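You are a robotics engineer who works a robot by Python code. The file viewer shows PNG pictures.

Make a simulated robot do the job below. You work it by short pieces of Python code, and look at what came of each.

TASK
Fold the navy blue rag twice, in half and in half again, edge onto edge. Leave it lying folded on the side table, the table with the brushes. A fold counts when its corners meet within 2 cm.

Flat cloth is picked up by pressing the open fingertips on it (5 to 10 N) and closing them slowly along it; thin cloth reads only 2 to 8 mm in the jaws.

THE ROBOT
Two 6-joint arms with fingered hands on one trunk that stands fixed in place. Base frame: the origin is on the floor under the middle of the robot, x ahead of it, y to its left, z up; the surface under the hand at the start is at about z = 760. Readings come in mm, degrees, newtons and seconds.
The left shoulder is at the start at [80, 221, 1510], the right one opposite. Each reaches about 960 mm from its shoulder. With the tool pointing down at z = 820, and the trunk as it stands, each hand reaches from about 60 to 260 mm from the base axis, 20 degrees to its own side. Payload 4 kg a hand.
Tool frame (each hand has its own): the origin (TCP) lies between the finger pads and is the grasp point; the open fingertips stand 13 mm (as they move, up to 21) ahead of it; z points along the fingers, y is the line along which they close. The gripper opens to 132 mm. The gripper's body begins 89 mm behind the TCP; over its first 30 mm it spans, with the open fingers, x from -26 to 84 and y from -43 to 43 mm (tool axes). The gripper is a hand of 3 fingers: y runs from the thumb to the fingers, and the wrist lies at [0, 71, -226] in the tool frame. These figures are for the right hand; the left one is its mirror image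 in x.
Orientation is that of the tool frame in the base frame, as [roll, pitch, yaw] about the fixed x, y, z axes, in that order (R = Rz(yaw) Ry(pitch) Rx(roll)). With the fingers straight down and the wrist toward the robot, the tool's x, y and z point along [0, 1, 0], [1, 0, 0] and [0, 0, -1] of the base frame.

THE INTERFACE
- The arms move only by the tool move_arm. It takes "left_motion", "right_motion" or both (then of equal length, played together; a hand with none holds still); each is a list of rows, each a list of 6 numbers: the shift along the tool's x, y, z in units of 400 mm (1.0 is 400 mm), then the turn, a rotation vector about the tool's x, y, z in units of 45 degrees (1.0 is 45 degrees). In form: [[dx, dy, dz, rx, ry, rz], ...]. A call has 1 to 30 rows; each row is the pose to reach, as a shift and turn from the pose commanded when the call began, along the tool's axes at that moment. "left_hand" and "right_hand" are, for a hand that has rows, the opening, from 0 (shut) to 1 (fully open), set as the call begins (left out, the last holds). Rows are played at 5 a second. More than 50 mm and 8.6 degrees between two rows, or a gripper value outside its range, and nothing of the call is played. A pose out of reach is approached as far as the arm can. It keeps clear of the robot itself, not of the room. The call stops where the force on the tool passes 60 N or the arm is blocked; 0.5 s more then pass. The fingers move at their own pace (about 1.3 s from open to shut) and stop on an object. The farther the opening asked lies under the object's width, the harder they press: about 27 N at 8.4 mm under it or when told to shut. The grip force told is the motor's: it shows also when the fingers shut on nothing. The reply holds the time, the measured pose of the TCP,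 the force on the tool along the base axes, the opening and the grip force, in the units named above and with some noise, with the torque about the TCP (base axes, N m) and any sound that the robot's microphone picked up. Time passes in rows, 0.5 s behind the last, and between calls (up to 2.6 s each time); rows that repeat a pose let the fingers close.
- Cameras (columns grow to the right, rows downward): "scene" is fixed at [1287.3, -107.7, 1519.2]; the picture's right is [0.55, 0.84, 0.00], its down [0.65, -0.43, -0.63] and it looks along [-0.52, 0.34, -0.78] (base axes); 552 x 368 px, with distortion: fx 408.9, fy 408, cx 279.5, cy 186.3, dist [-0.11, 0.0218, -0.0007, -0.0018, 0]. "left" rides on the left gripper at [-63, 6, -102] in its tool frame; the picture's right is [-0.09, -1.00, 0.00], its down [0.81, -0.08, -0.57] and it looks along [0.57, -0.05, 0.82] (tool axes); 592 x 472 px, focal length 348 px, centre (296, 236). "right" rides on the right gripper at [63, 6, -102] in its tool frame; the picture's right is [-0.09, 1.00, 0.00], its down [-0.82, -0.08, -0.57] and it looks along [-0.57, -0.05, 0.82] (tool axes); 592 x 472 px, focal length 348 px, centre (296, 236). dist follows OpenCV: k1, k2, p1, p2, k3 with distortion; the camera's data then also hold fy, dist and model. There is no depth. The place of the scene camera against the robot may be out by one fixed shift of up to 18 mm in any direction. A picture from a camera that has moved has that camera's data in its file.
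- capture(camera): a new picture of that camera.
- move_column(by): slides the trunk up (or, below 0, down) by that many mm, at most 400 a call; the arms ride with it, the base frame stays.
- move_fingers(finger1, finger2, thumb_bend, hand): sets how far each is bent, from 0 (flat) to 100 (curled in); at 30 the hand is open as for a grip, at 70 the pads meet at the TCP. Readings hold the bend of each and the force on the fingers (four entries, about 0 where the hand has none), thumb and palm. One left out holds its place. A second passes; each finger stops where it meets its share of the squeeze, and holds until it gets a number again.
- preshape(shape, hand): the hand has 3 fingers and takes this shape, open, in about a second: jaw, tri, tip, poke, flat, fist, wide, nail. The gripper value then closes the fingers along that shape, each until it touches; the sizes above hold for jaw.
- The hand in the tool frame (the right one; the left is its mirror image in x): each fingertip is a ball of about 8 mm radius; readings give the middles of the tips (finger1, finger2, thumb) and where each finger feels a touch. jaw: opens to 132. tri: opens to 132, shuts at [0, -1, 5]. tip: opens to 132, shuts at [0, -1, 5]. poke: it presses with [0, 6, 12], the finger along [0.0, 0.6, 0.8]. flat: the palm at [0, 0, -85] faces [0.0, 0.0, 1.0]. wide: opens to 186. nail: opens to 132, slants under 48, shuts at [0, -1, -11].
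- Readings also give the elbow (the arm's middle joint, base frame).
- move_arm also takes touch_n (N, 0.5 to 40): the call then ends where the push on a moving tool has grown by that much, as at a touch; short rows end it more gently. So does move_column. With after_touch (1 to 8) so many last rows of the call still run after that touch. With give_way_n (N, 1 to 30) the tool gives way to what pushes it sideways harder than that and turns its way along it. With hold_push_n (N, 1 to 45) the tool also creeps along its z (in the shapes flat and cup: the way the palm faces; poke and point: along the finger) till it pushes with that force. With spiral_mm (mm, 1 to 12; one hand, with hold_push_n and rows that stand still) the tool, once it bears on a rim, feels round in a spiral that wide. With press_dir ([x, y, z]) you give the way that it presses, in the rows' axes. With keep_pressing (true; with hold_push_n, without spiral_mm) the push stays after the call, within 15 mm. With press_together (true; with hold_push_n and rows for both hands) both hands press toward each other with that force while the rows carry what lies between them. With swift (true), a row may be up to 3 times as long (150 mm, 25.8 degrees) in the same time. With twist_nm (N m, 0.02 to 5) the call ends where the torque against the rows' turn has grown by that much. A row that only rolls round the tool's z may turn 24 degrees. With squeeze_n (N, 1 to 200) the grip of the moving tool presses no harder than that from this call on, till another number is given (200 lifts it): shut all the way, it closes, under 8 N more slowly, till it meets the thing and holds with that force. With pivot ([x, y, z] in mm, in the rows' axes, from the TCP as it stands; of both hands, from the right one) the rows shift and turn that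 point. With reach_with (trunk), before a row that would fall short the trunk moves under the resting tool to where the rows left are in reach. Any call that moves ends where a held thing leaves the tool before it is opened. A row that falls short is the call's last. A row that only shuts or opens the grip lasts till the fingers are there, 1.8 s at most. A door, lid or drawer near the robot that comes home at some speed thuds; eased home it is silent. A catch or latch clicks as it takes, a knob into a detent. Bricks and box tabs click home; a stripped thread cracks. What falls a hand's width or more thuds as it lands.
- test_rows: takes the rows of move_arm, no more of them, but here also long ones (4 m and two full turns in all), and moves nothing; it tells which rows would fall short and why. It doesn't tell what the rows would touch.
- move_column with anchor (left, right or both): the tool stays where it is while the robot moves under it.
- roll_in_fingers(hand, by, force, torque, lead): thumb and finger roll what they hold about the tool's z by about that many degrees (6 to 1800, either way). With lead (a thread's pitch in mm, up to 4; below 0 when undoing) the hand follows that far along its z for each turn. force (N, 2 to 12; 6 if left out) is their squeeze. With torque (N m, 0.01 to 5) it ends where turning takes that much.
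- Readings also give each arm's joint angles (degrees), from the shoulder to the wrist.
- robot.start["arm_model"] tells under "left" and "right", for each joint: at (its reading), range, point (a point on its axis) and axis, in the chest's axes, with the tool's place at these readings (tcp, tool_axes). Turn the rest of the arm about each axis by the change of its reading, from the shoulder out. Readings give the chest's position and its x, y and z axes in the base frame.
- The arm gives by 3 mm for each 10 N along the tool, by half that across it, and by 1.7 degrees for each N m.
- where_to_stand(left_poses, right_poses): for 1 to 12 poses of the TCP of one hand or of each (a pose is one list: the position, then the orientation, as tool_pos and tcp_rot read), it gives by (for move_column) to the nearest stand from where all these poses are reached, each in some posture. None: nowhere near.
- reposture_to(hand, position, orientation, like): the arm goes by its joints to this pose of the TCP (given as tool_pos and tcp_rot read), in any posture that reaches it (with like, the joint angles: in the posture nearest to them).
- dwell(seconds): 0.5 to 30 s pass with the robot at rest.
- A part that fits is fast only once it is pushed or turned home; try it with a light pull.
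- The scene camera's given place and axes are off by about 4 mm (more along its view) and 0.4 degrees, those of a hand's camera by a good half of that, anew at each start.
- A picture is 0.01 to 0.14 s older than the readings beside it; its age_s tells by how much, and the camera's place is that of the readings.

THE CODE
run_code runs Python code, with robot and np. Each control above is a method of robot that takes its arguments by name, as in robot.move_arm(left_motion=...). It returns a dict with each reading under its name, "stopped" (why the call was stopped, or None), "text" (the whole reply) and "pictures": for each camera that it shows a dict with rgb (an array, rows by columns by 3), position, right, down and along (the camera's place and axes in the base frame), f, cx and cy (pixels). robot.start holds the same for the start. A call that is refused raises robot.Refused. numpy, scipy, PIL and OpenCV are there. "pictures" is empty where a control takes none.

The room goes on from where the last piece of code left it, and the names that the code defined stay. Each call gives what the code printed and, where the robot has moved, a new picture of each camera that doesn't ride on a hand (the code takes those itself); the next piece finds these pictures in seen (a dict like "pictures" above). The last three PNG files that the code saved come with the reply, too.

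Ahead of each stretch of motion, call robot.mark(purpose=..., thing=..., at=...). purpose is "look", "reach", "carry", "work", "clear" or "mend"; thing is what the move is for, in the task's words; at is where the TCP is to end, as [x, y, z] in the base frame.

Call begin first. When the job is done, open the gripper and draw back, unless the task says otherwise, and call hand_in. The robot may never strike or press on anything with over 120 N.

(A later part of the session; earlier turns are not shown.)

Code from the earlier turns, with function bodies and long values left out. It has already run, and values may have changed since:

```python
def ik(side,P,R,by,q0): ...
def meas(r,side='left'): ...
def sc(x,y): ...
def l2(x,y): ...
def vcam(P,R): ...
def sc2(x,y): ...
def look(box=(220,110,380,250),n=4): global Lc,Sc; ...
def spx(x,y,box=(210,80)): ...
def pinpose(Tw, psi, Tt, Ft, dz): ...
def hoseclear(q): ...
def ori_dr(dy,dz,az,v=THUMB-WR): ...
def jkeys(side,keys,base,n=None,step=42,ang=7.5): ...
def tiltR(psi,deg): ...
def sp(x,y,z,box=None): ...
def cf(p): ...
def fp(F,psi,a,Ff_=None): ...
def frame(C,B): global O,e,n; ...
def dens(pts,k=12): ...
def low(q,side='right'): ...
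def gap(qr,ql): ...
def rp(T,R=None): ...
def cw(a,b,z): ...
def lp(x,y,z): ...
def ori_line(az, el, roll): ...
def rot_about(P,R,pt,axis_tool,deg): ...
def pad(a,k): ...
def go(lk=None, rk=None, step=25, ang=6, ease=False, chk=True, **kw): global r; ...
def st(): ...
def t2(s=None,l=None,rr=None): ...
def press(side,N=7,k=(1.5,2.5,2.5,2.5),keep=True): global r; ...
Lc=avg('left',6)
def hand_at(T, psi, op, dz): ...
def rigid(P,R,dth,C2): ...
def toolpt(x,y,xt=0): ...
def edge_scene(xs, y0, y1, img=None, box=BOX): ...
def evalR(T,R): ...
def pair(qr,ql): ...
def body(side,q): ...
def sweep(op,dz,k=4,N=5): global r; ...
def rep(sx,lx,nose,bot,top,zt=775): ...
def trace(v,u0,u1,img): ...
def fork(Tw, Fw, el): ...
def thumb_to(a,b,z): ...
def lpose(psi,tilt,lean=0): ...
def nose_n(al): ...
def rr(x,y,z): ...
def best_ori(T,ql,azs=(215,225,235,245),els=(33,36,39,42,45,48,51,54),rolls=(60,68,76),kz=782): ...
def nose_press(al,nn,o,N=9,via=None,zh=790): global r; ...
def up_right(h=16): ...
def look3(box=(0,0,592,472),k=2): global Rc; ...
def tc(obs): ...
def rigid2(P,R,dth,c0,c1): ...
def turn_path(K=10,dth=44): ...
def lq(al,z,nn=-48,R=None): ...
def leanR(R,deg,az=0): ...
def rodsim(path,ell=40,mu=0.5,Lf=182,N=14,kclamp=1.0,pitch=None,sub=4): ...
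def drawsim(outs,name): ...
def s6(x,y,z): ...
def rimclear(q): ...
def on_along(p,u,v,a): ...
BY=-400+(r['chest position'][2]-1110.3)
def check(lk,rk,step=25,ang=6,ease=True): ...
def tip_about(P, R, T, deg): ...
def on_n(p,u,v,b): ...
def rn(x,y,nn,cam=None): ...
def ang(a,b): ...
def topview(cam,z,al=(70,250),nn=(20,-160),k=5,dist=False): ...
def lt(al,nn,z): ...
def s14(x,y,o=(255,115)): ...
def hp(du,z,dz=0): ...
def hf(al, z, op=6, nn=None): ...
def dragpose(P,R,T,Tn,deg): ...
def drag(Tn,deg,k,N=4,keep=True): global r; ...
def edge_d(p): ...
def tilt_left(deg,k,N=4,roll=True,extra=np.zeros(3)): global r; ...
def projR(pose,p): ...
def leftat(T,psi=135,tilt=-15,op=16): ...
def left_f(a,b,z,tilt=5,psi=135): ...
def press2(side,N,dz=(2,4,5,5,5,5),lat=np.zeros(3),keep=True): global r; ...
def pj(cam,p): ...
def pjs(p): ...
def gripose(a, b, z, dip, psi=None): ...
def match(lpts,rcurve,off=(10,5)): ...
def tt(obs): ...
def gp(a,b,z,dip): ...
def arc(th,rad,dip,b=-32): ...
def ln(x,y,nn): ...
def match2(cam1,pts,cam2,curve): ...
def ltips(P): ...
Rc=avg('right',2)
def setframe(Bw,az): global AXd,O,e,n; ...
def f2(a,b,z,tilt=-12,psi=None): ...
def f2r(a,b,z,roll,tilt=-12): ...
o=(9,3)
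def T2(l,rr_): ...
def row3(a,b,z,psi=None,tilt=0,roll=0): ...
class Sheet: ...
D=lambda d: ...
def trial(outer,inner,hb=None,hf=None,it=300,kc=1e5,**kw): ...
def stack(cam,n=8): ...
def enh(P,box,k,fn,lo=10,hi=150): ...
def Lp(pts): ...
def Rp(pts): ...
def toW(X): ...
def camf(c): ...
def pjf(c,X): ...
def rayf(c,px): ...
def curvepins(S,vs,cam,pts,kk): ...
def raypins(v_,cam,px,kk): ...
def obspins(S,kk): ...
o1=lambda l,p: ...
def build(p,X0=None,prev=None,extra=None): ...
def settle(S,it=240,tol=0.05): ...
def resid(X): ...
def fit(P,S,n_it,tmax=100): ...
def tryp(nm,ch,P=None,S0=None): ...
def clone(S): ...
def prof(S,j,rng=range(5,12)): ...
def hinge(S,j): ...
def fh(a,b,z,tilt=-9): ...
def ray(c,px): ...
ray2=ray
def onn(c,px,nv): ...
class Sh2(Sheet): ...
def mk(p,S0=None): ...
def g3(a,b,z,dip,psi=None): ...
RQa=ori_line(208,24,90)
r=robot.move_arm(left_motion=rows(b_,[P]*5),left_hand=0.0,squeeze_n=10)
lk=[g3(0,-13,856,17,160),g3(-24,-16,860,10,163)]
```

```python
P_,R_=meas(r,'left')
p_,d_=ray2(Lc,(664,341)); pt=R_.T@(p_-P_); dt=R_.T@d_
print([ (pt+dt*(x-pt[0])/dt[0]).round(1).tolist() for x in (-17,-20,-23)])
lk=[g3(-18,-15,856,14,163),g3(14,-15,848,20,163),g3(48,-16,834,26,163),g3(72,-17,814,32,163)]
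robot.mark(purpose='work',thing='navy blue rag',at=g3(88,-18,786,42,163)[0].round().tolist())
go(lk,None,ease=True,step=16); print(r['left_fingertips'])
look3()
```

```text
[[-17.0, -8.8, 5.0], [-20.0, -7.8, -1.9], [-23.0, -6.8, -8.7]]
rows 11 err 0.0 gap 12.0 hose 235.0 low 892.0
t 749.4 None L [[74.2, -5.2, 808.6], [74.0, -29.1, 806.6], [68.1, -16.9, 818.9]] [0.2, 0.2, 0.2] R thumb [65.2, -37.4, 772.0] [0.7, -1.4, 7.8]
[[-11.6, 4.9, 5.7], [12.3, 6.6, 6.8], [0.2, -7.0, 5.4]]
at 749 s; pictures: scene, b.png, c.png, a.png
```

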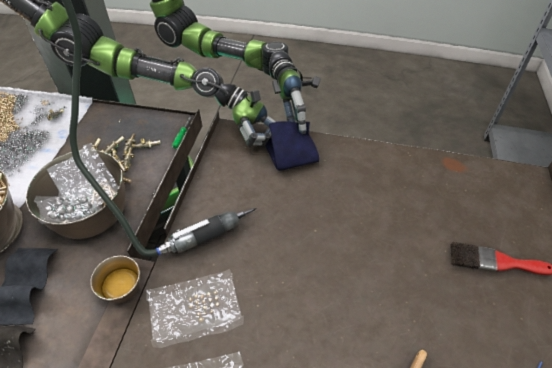

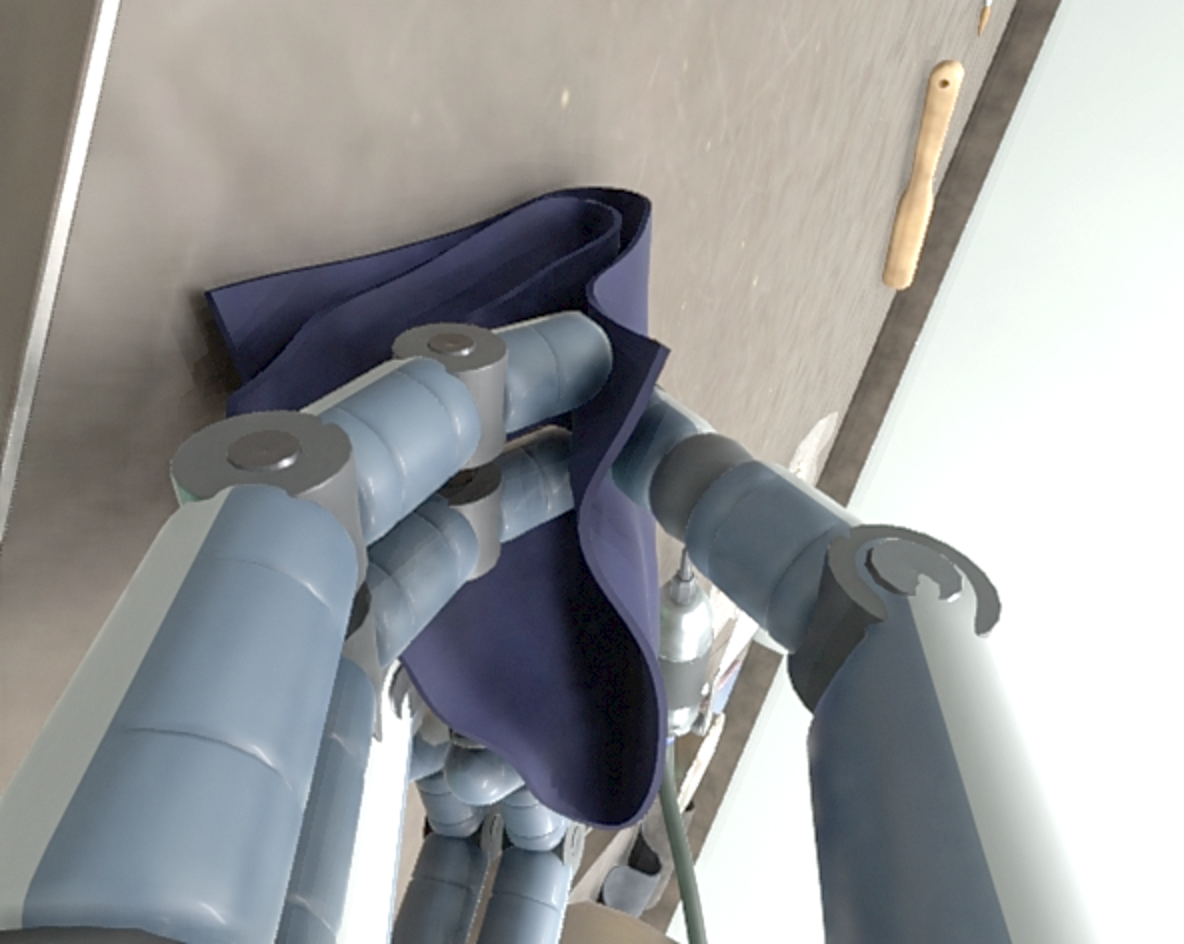

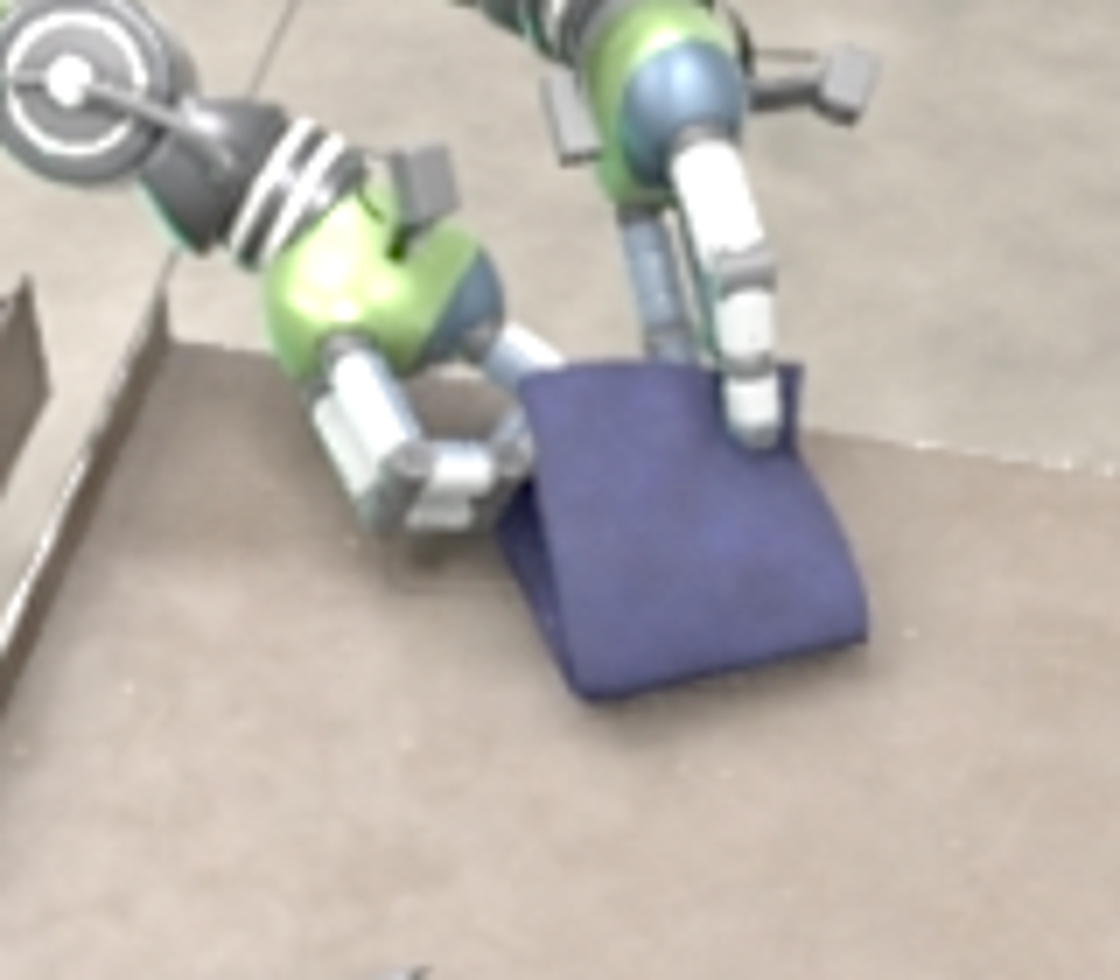

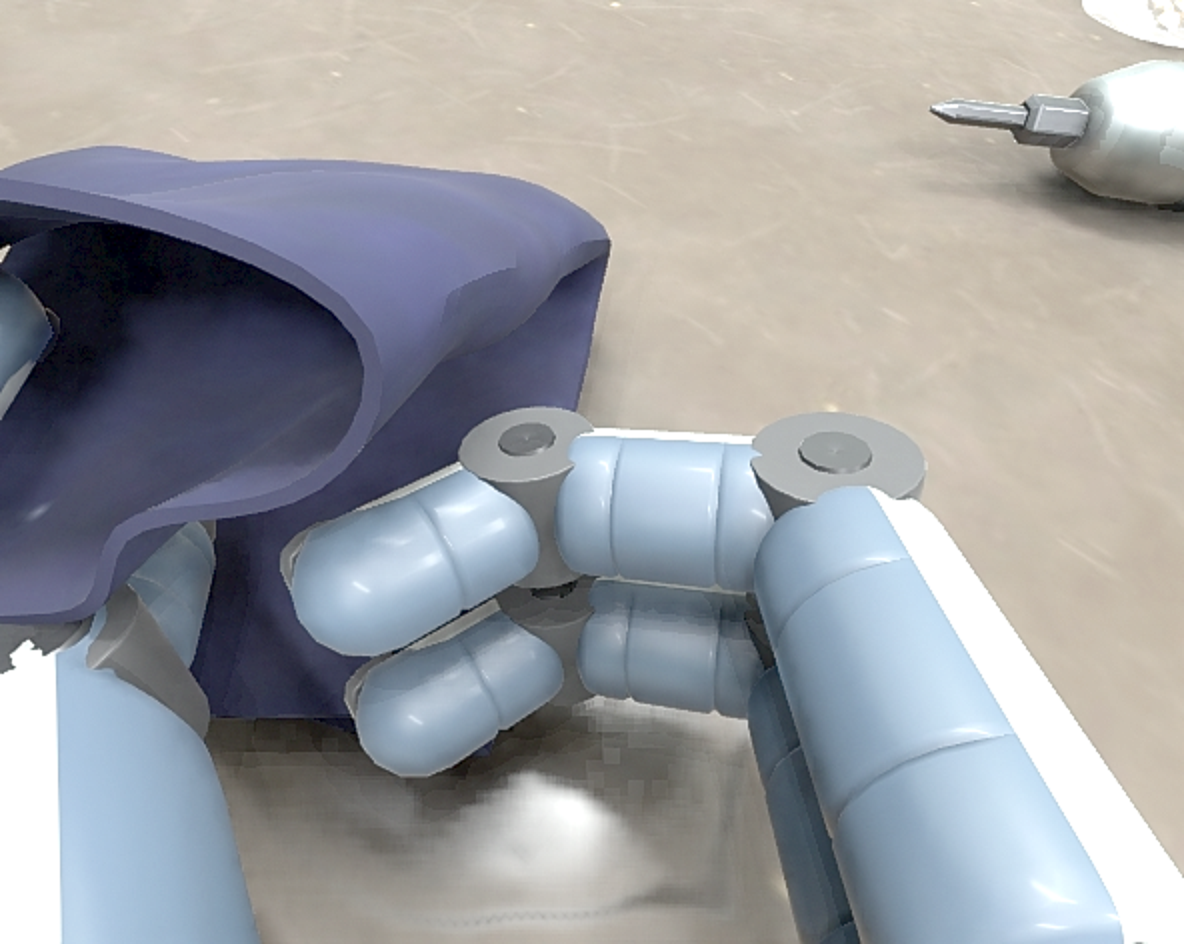

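```python
Ls=stack('left',6); enh(Ls,(90,80,350,220),4,'b.png',0,150)
cC=t2(s=(803,368),l=(668,348)); print('C',cC)
P_,R_=meas(r,'left'); print('in tool',(R_.T@(cw(*cC[0])-P_)).round(1))
print('B',lp(207,292,763),lp(207,292,768),'B edge',[lp(x,y,763).tolist() for x,y in ((320,265),(430,238),(500,213),(560,191))])
print('A edge',[lp(x,y,767).tolist() for x,y in ((228,412),(245,383),(310,318),(390,280),(470,238),(545,199))])
print('nose',[onn(Lc,p_,v_).tolist() for p_,v_ in (((590,187),4),((648,200),3),((640,245),2),((590,290),0))],'scene tip',cf(sp(866,640,775)),'junc',cf(sp(592,700,768)),rr(608+o[0],242+o[1],772))
print('base end R',[rr(x+o[0],y+o[1],764).tolist() for x,y in ((212,717),(350,718),(490,752))])
```

```text
C ([78.6, 5.4, 828.4], 0.8)
in tool [-22.2  -9.6  -8.4]
B [105.5   1.8 763. ] [108.5   4.  768. ] B edge [[84.3, 1.1, 763.0], [56.4, 0.3, 763.0], [33.3, 1.4, 763.0], [8.8, 2.7, 763.0]]
A edge [[108.9, -16.3, 767.0], [105.0, -12.6, 767.0], [90.9, -5.6, 767.0], [72.0, -3.6, 767.0], [48.6, -0.3, 767.0], [21.3, 3.5, 767.0]]
nose [[3.3, 4.0, 768.4], [-1.8, 3.0, 782.7], [30.6, 2.0, 798.1], [56.5, 0.0, 801.9]] scene tip [ -7.1   3.5 775. ] junc [ -1.8 -95.3 768. ] [-21.6 -98.8 772. ]
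base end R [[106.6, -63.1, 764.0], [101.4, -83.4, 764.0], [100.8, -106.4, 764.0]]
at 749 s; pictures: b.png
```

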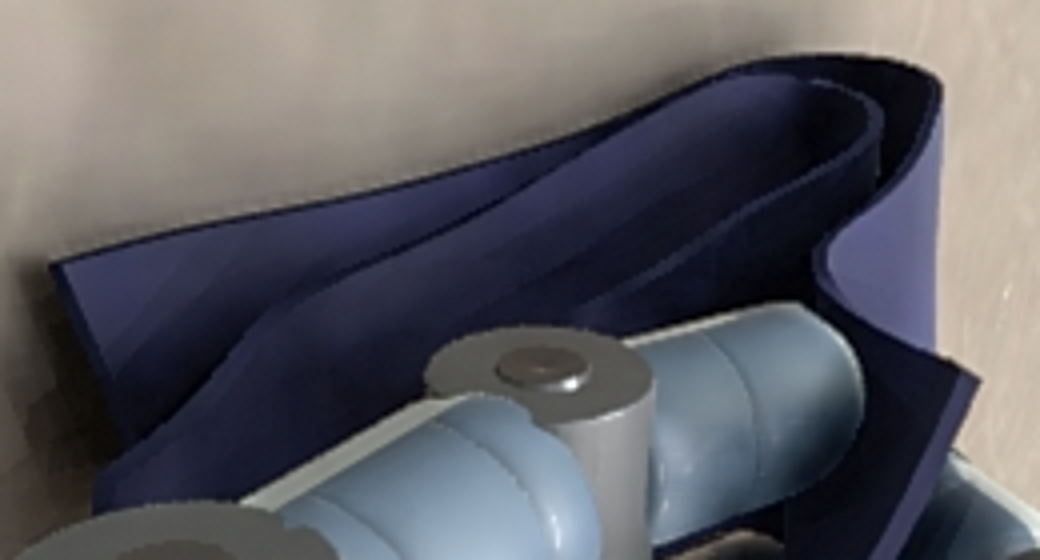

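```python
lk=[g3(84,-18,806,37,163),g3(91,-18,799,41,163)]
_=check(lk,None,step=8)
RQb=ori_line(232,30,93)
L1=lk[-1]
rk=[rp(cw(67,-41,779),RQa),rp(cw(84,-68,787),RQa),rp(cw(104,-104,797),ori_line(212,25,91)),rp(cw(116,-128,808),ori_line(218,27,92))]
ql=np.array(r['left_joint angles']); qr=np.array(r['right_joint angles']); ql,_=ik('left',*L1,BY,ql)
for P in rk: qr,er=ik('right',*P,BY,qr); print(er,pair(qr,ql)[:2],rimclear(qr),low(qr),hoseclear(qr)[0])
ql,_=ik('left',*g3(89,-18,783,45,163),BY,ql)
for T_ in ((62,-40),(62,-48),(75,-55),(55,-25)):
    qr,er=ik('right',*rp(cw(*T_,775),ori_line(240,31,93)),BY,qr); print(T_,er,pair(qr,ql)[:2],rimclear(qr),low(qr),hoseclear(qr)[0])
```

```text
[78.0, -17.0, 815.0] [67.0, -36.0, 771.0] 0.0 0.0 (11, 'thumb') low 896 rim 38 hose 233 kn 780
[82.0, -18.0, 813.0] [67.0, -36.0, 771.0] 0.0 0.0 (10, 'thumb') low 896 rim 38 hose 233 kn 780
[87.0, -18.0, 810.0] [67.0, -36.0, 771.0] 0.0 0.0 (10, 'thumb') low 896 rim 38 hose 233 kn 780
[91.0, -18.0, 806.0] [67.0, -36.0, 771.0] 0.0 0.0 (10, 'thumb2') low 896 rim 38 hose 233 kn 780
[94.0, -18.0, 803.0] [67.0, -36.0, 771.0] 0.0 0.0 (9, 'thumb2') low 896 rim 38 hose 233 kn 780
[96.0, -18.0, 802.0] [67.0, -36.0, 771.0] 0.0 0.0 (9, 'thumb2') low 896 rim 38 hose 233 kn 780
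3.713088757197938e-13 (10, 'thumb') 50 894 232
1.9836871182448768e-13 (21, 'thumb') 45 872 241
4.351433350426261e-13 (55, 'thumb') 37 849 232
3.6298924119369204e-13 (79, 'thumb') 42 837 205
(62, -40) 2.608641218164979e-13 (10, 'thumb') 73 920 131
(62, -48) 2.4517469926937695e-12 (15, 'thumb') 69 913 129
(75, -55) 3.8760916001264364e-13 (12, 'thumb') 63 901 137
(55, -25) 2.2796262140009263e-13 (11, 'thumb') 79 947 123
at 749 s; pictures: none, as the robot has not moved
```

```python
go(lk,None,step=7)
look3()
print('B',lp(207,292,763))
```

```text
rows 4 err 0.0 gap 11.0 hose 236.0 low 892.0
t 750.6 None L [[94.0, -7.1, 794.8], [94.3, -31.0, 792.7], [86.5, -19.0, 804.0]] [0.7, -0.5, 0.0] R thumb [65.3, -37.3, 772.0] [1.1, -0.3, 7.7]
B [137.6   4.6 763. ]
at 751 s; pictures: scene, b.png, c.png, a.png
```

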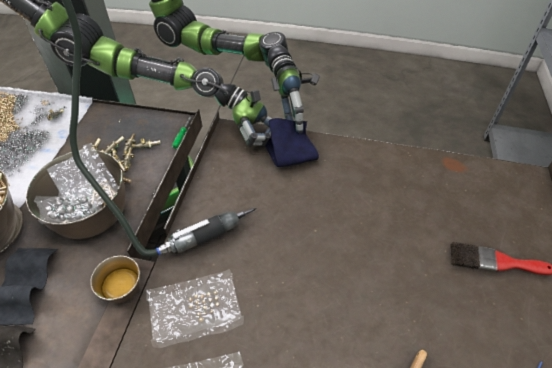

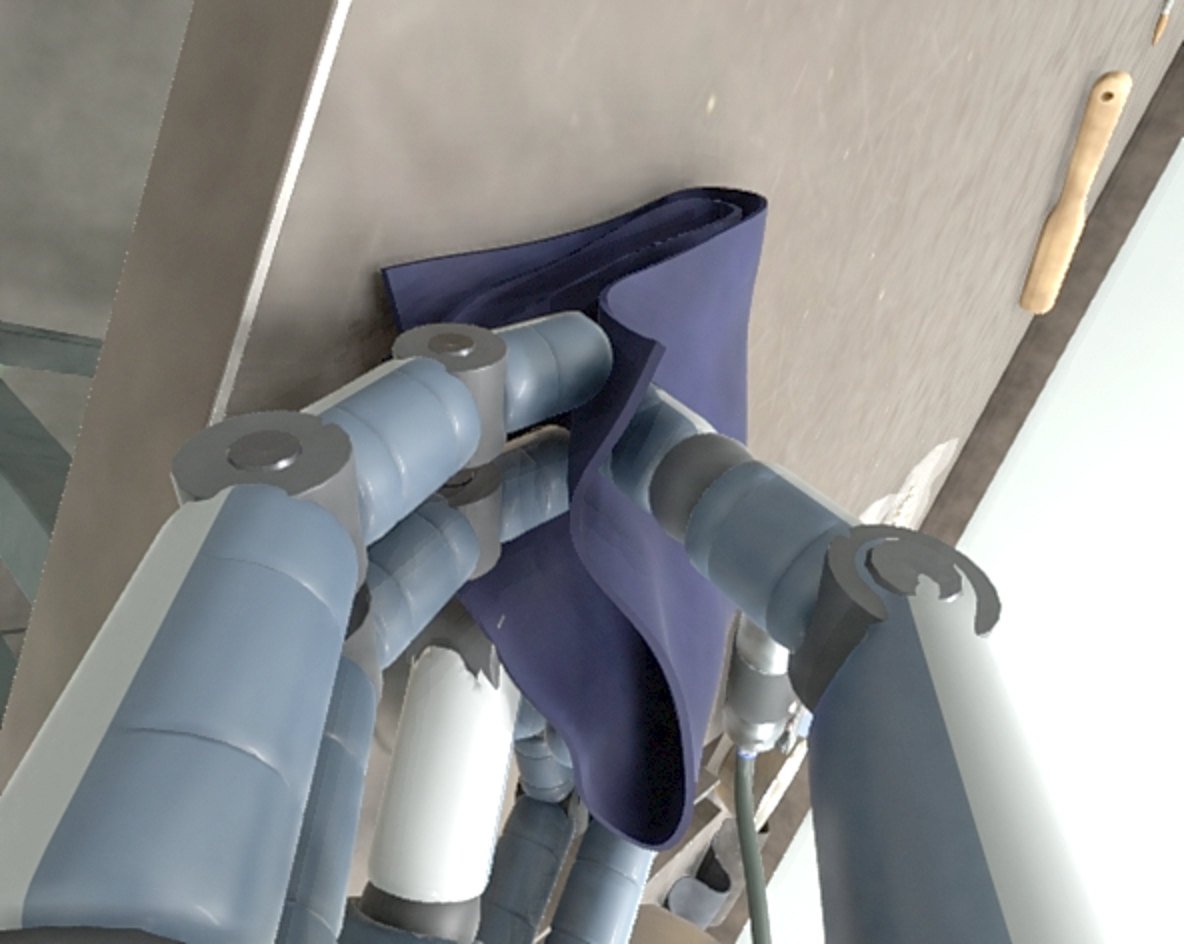

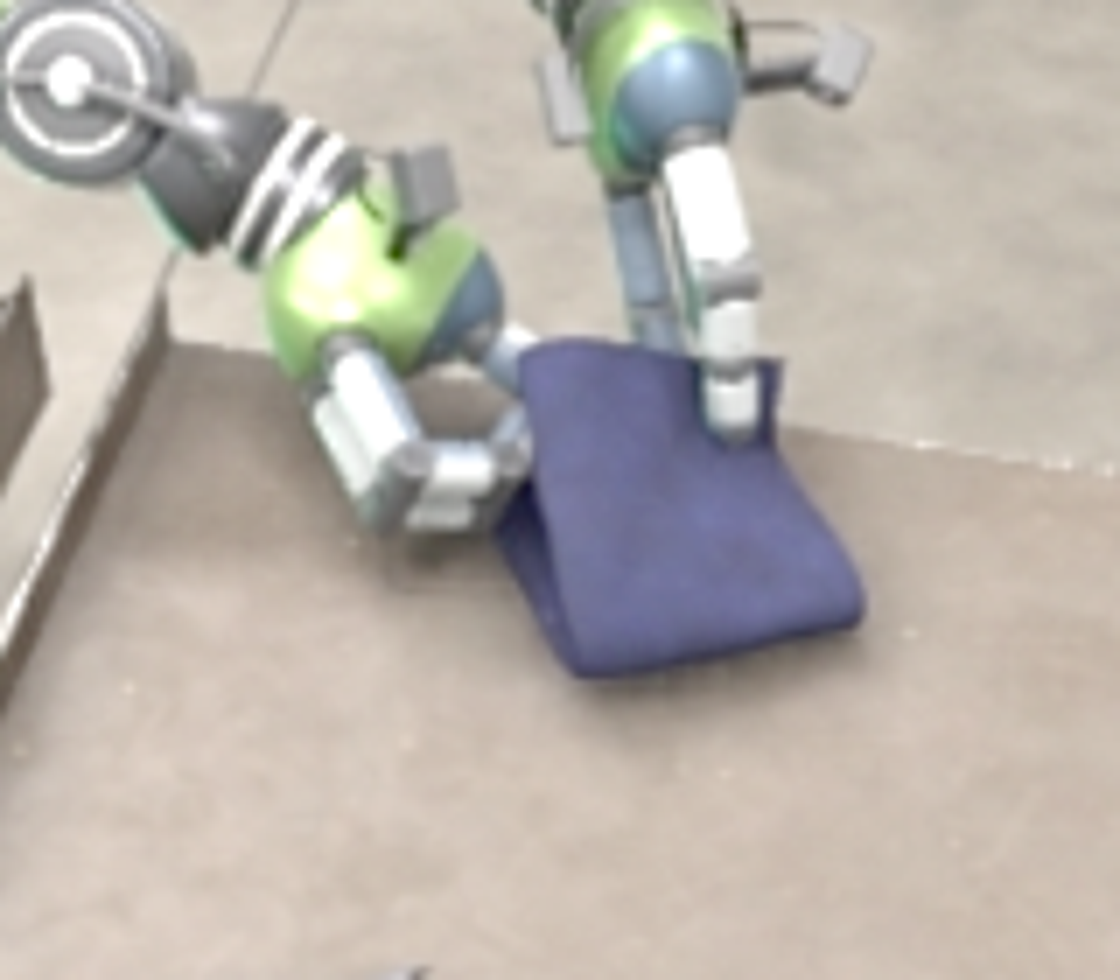

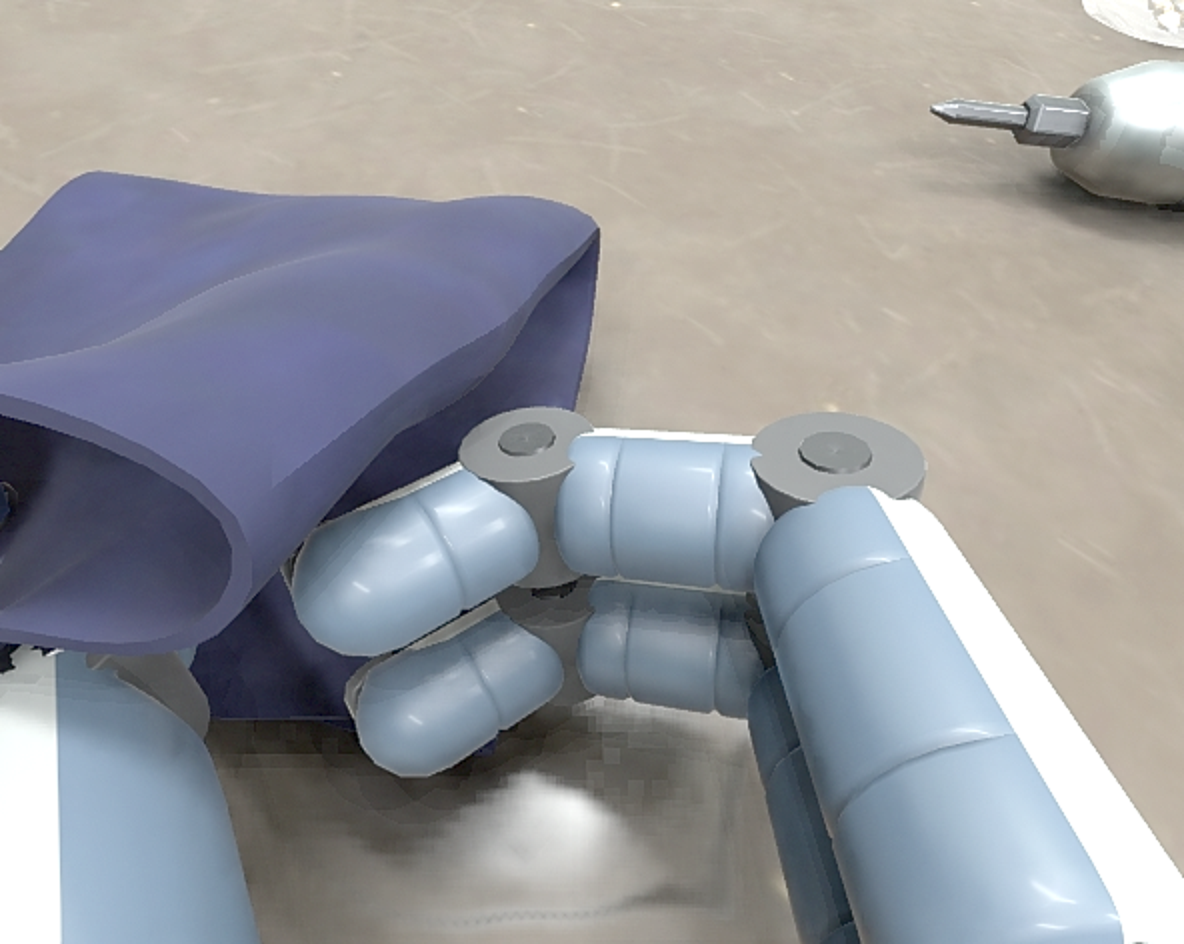

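```python
Ls=stack('left',6); enh(Ls,(180,80,400,200),5,'b.png',0,150)
print('C',t2(s=(783,360),l=(664,347)))
print('B',lp(384,269,763),lp(384,269,768),'B edge',[lp(x,y,763).tolist() for x,y in ((480,252),(570,232),(640,209),(695,188))])
print('tip',t2(s=(864,612),l=(766,200)),T2((766,200),(95,172)),[onn(Lc,(766,200),v_).tolist() for v_ in (2,5,8)])
print('top',[onn(Lc,p_,v_).tolist() for p_,v_ in (((735,228),5),((680,255),4),((630,277),3),((601,298),2))])
```

```text
C ([98.4, 4.9, 815.3], 1.0)
B [108.3   2.1 763. ] [111.7   4.2 768. ] B edge [[86.7, 1.1, 763.0], [61.1, 0.7, 763.0], [36.7, 2.2, 763.0], [13.9, 4.3, 763.0]]
tip ([3.2, 4.8, 778.4], 1.3) ([15.8, 6.8, 785.4], [0.9, 0.9]) [[-2.5, 2.0, 775.2], [9.9, 5.0, 781.4], [22.4, 8.0, 787.7]]
top [[39.2, 5.0, 790.4], [62.2, 4.0, 792.3], [77.7, 3.0, 792.5], [87.6, 2.0, 794.3]]
at 751 s; pictures: b.png
```

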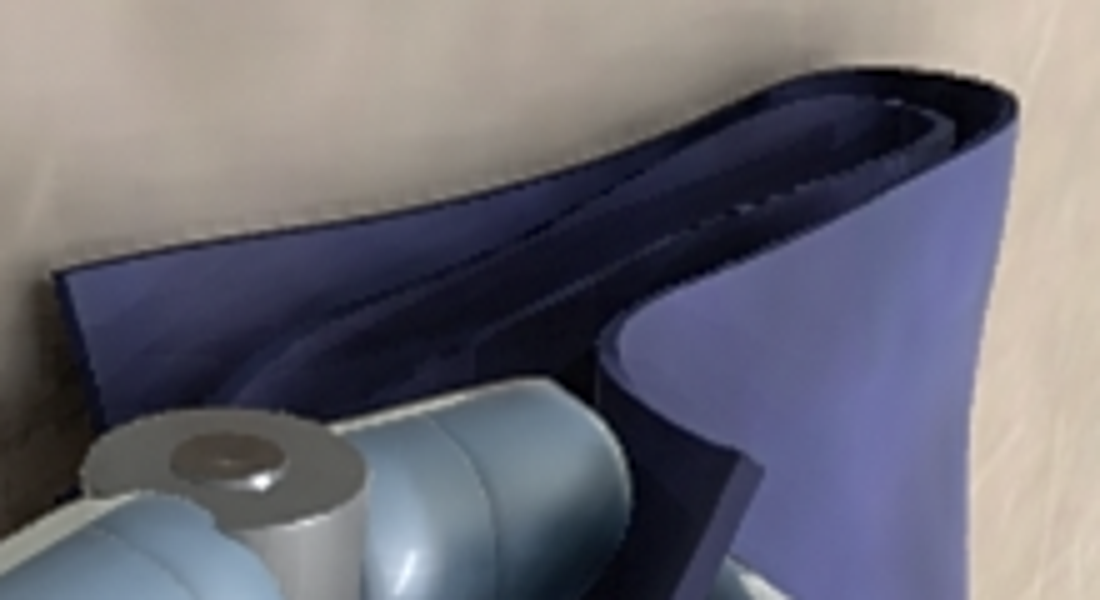

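```python
rk=[rp(cw(67,-40,781),RQa),rp(cw(84,-68,790),RQa),rp(cw(106,-106,799),ori_line(212,25,91)),rp(cw(118,-134,815),ori_line(222,28,92)),rp(cw(108,-138,838),ori_line(234,30,93))]
robot.mark(purpose='reach',thing='navy blue rag',at=rp(cw(60,-36,776),ori_line(240,31,93))[0].round().tolist())
go(None,rk,ease=True,step=20)
look3()
```

```text
rows 11 err 0.0 gap 9.0 hose 122.0 low 836.0
t 753.4 None L [[93.7, -7.0, 794.5], [94.1, -30.9, 792.4], [86.2, -18.9, 803.6]] [0.0, -0.5, -0.2] R thumb [108.7, -138.7, 834.8] [0.6, -0.2, -0.3]
at 753 s; pictures: scene, b.png, c.png, a.png
```

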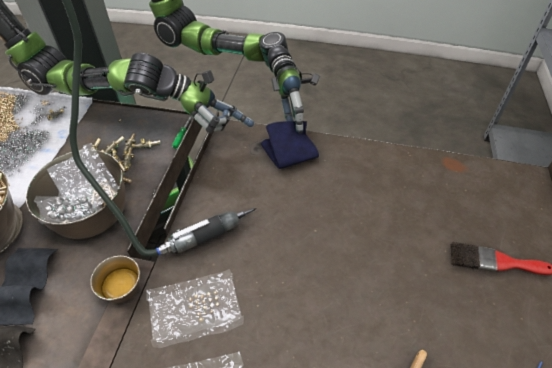

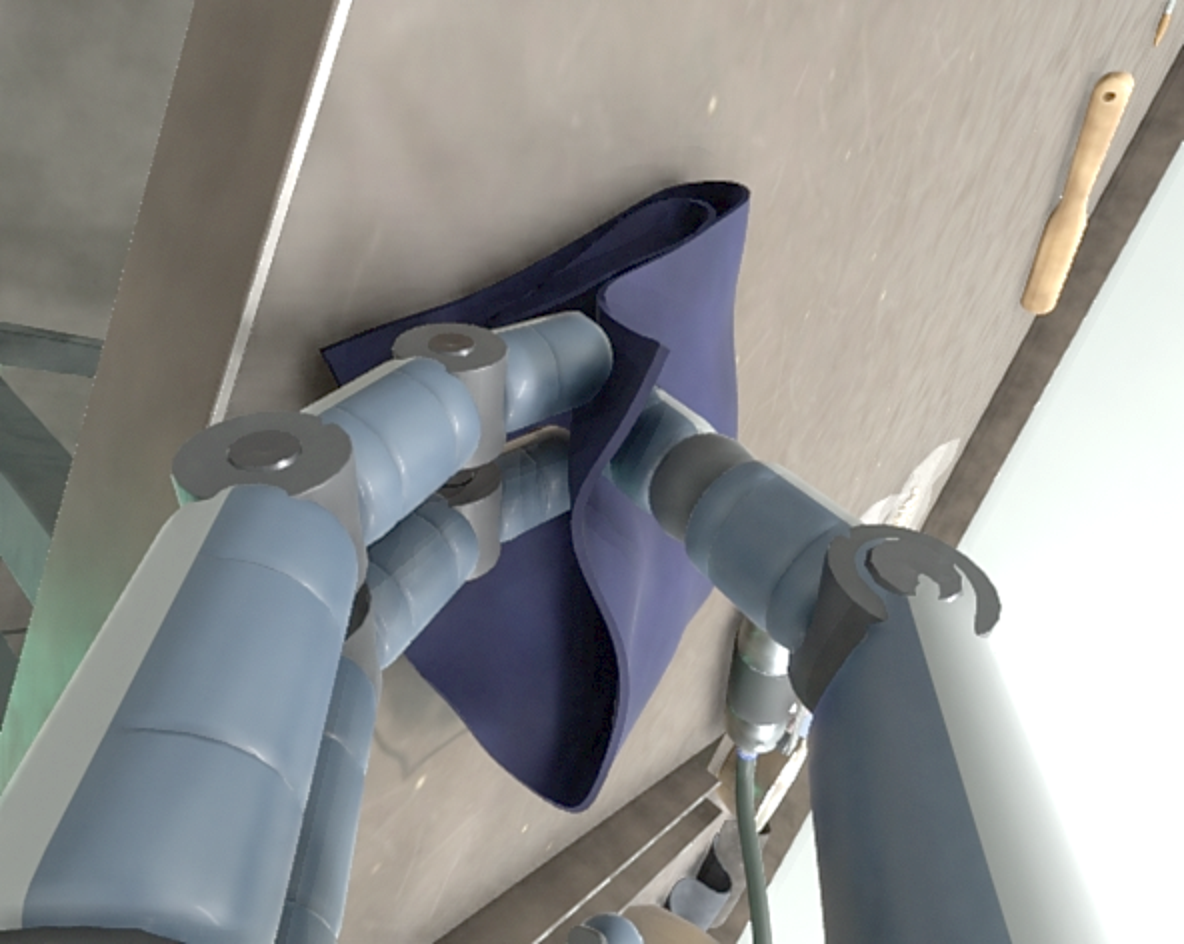

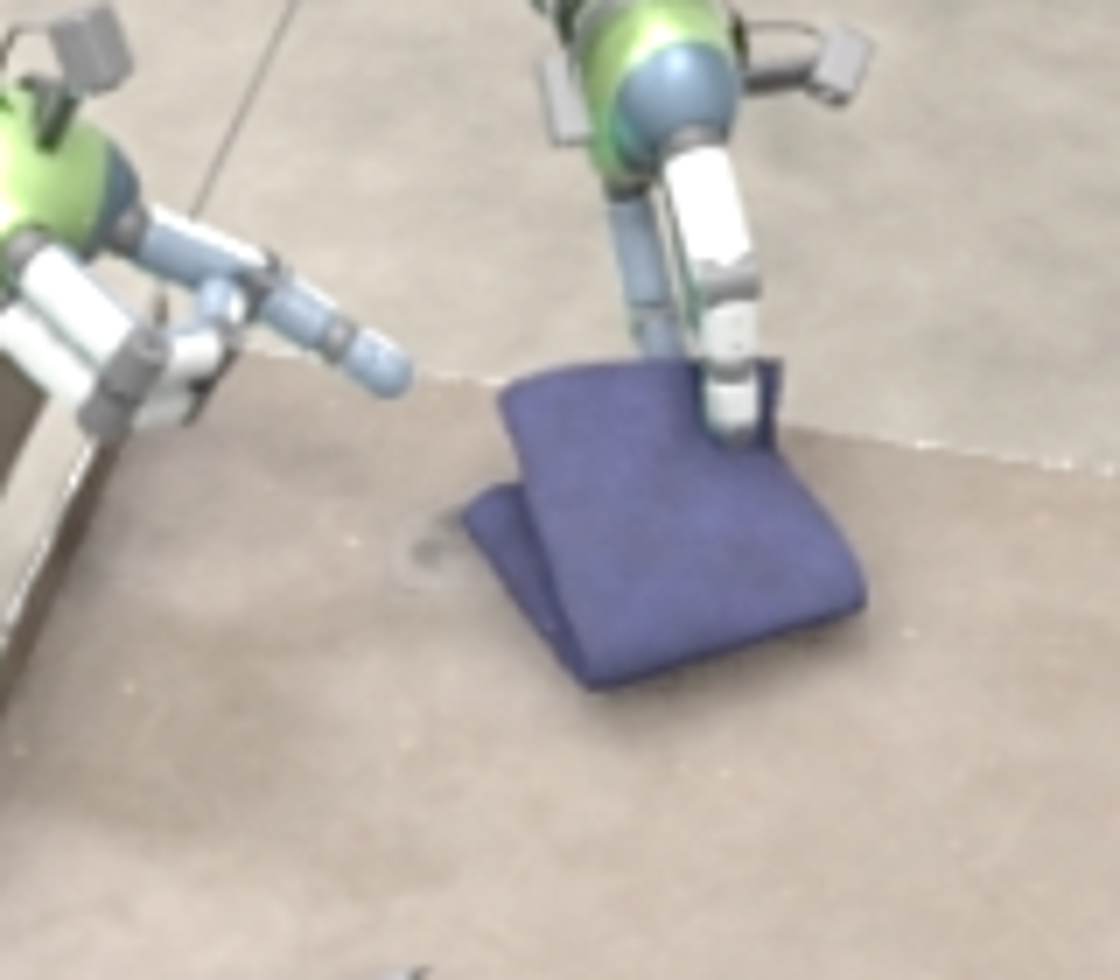

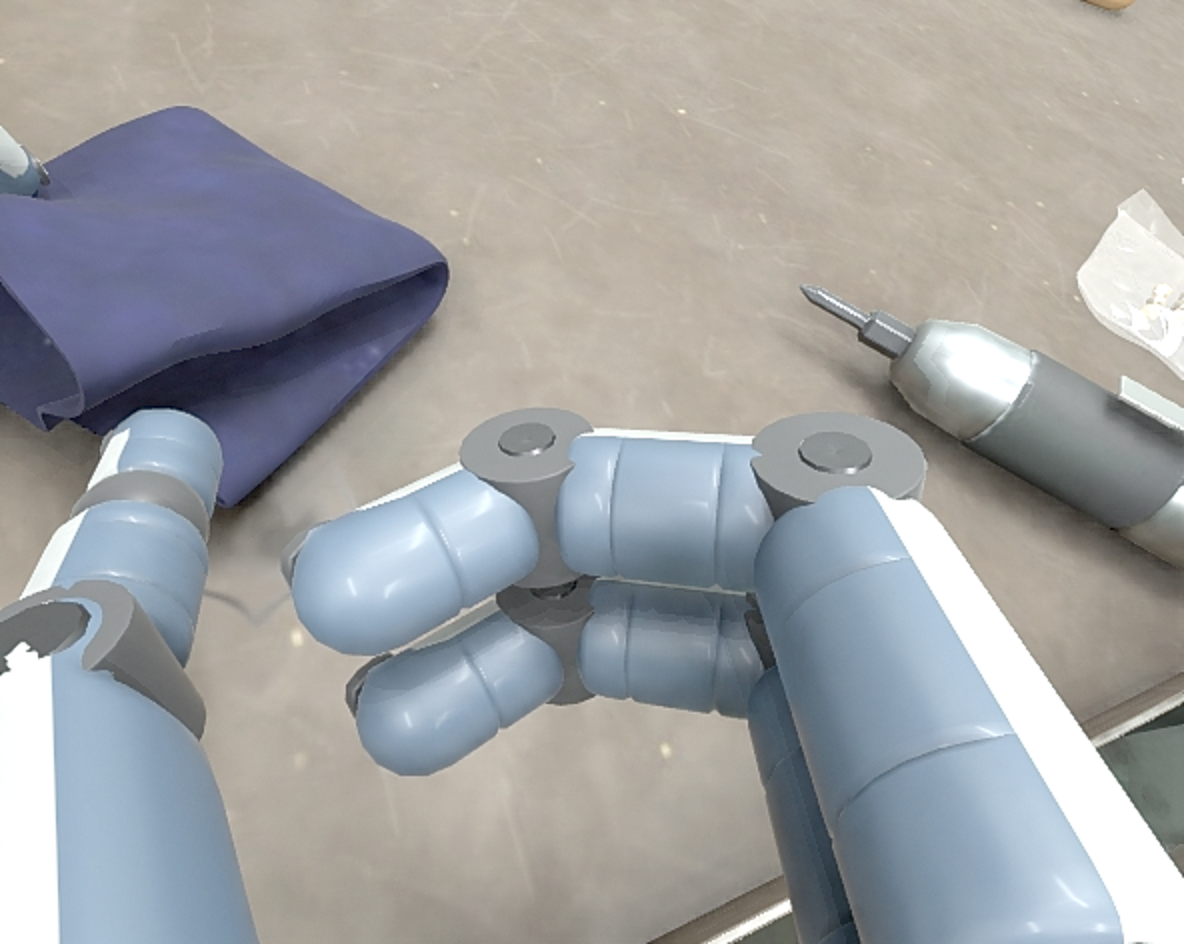

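```python
print('B',lp(321,350,763),'B edge',[lp(x,y,763).tolist() for x,y in ((400,320),(480,291),(580,239),(660,194))])
print('NL',rr(228+o[0],505+o[1],763),cf(sp(461,517,763)),'hemb',[rr(x+o[0],y+o[1],763).tolist() for x,y in ((300,443),(380,370))])
print('tip',T2((749,190),(185,106)),'NR',T2((578,811),(78,405)))
print('edge',edge_d(cw(*lp(321,350,763))))
```

```text
B [121.9  -8.7 763. ] B edge [[106.0, -7.5, 763.0], [87.0, -6.4, 763.0], [58.0, -1.0, 763.0], [29.7, 5.0, 763.0]]
NL [  96.8 -114.7  763. ] [ 102.9 -115.4  763. ] hemb [[69.8, -110.6, 763.0], [33.6, -104.1, 763.0]]
tip ([21.5, 9.5, 783.0], [0.9, 0.9]) NR ([110.3, -103.2, 816.4], [2.9, 2.9])
edge 12.953364084580464
at 753 s; pictures: none, as the robot has not moved
```

```python
Bw=cw(121.9,-8.7,763); setframe(Bw,172.5); st()
RQa=ori_line(214,24,90)
lk=[g3(66,-12,822,33,164),g3(42,-12,838,27,165),g3(30,-12,843,25,166)]
rk=[rp(cw(130,-128,820),ori_line(226,28,92)),rp(cw(128,-118,806),ori_line(217,25,91)),rp(cw(112,-96,798),RQa),rp(cw(86,-66,788),RQa),rp(cw(62,-42,781),RQa)]
_=check(lk+[lk[-1]]*1,rk)
ql=np.array(r['left_joint angles']); qr,er=ik('right',*rp(cw(62,-42,772),RQa),BY,np.array(r['right_joint angles'])); print(er,rimclear(qr),low(qr))
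for P in (g3(60,-17,828,28,170),g3(85,-20,808,36,172),g3(98,-22,795,44,173),g3(98,-22,780,48,173)):
    ql,er=ik('left',*P,BY,ql); print(round(er,1),ql.round(),pair(qr,ql)[:2])
```

```text
t 753.4 None L [[85.9, -3.0, 794.5], [90.3, -26.5, 792.4], [80.5, -15.9, 803.6]] [0.0, -0.5, -0.2] R thumb [122.4, -130.4, 834.8] [0.6, -0.2, -0.3]
[88.0, -14.0, 804.0] [125.0, -130.0, 832.0] 0.0 0.0 (90, 'thumb') low 842 rim 71 hose 131 kn 851
[85.0, -13.0, 809.0] [129.0, -129.0, 825.0] 0.0 0.0 (90, 'thumb') low 838 rim 62 hose 150 kn 843
[80.0, -12.0, 815.0] [130.0, -127.0, 817.0] 0.0 0.0 (87, 'thumb') low 835 rim 50 hose 175 kn 833
[75.0, -12.0, 821.0] [130.0, -122.0, 810.0] 0.0 0.0 (83, 'thumb') low 834 rim 40 hose 201 kn 823
[69.0, -11.0, 826.0] [123.0, -110.0, 802.0] 0.0 0.0 (74, 'thumb') low 839 rim 33 hose 220 kn 814
[61.0, -11.0, 832.0] [108.0, -91.0, 796.0] 0.0 0.0 (56, 'thumb') low 851 rim 37 hose 227 kn 806
[53.0, -11.0, 837.0] [94.0, -74.0, 791.0] 0.0 0.0 (45, 'thumb') low 863 rim 44 hose 226 kn 801
[44.0, -11.0, 841.0] [79.0, -59.0, 786.0] 0.0 0.0 (37, 'thumb') low 873 rim 45 hose 222 kn 796
[37.0, -11.0, 844.0] [68.0, -47.0, 782.0] 0.0 0.0 (33, 'thumb') low 883 rim 49 hose 218 kn 793
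[35.0, -11.0, 844.0] [62.0, -42.0, 781.0] 0.0 0.0 (30, 'thumb2') low 889 rim 52 hose 216 kn 792
1.5240569047963835e-12 43 888
0.0 [ 25.   8.   0.  88. 103. -35.  83.] (21, 'thumb2')
0.0 [ 24.   5.   0.  94.  84. -33. 100.] (11, 'thumb2')
0.0 [ 24.   5.   0.  97.  65. -34. 118.] (7, 'thumb2')
0.0 [ 23.   6.   0.  96.  58. -36. 123.] (10, 'thumb2')
at 753 s; pictures: none, as the robot has not moved
```

```python
RQa=ori_line(216,24,90)
robot.mark(purpose='mend',thing='navy blue rag',at=rp(cw(58,-46,772),RQa)[0].round().tolist())
go(lk,[rp(cw(128,-128,820),ori_line(226,28,92)),rp(cw(120,-108,802),RQa)],ease=True,step=16)
look3()
for p_ in ((58,-46,766),(114,0,763)): print(p_,pj(Rc,cw(*p_))-o)
```

```text
rows 7 err 0.0 gap 78.0 hose 129.0 low 836.0
t 755.3 None L [[30.9, -0.8, 837.3], [33.3, -24.5, 835.3], [27.4, -13.0, 848.2]] [-0.3, 0.3, -0.9] R thumb [120.3, -108.5, 801.9] [0.1, -0.7, -0.3]
(58, -46, 766) [123. 298.]
(114, 0, 763) [-203.  416.]
at 755 s; pictures: scene, b.png, c.png, a.png
```

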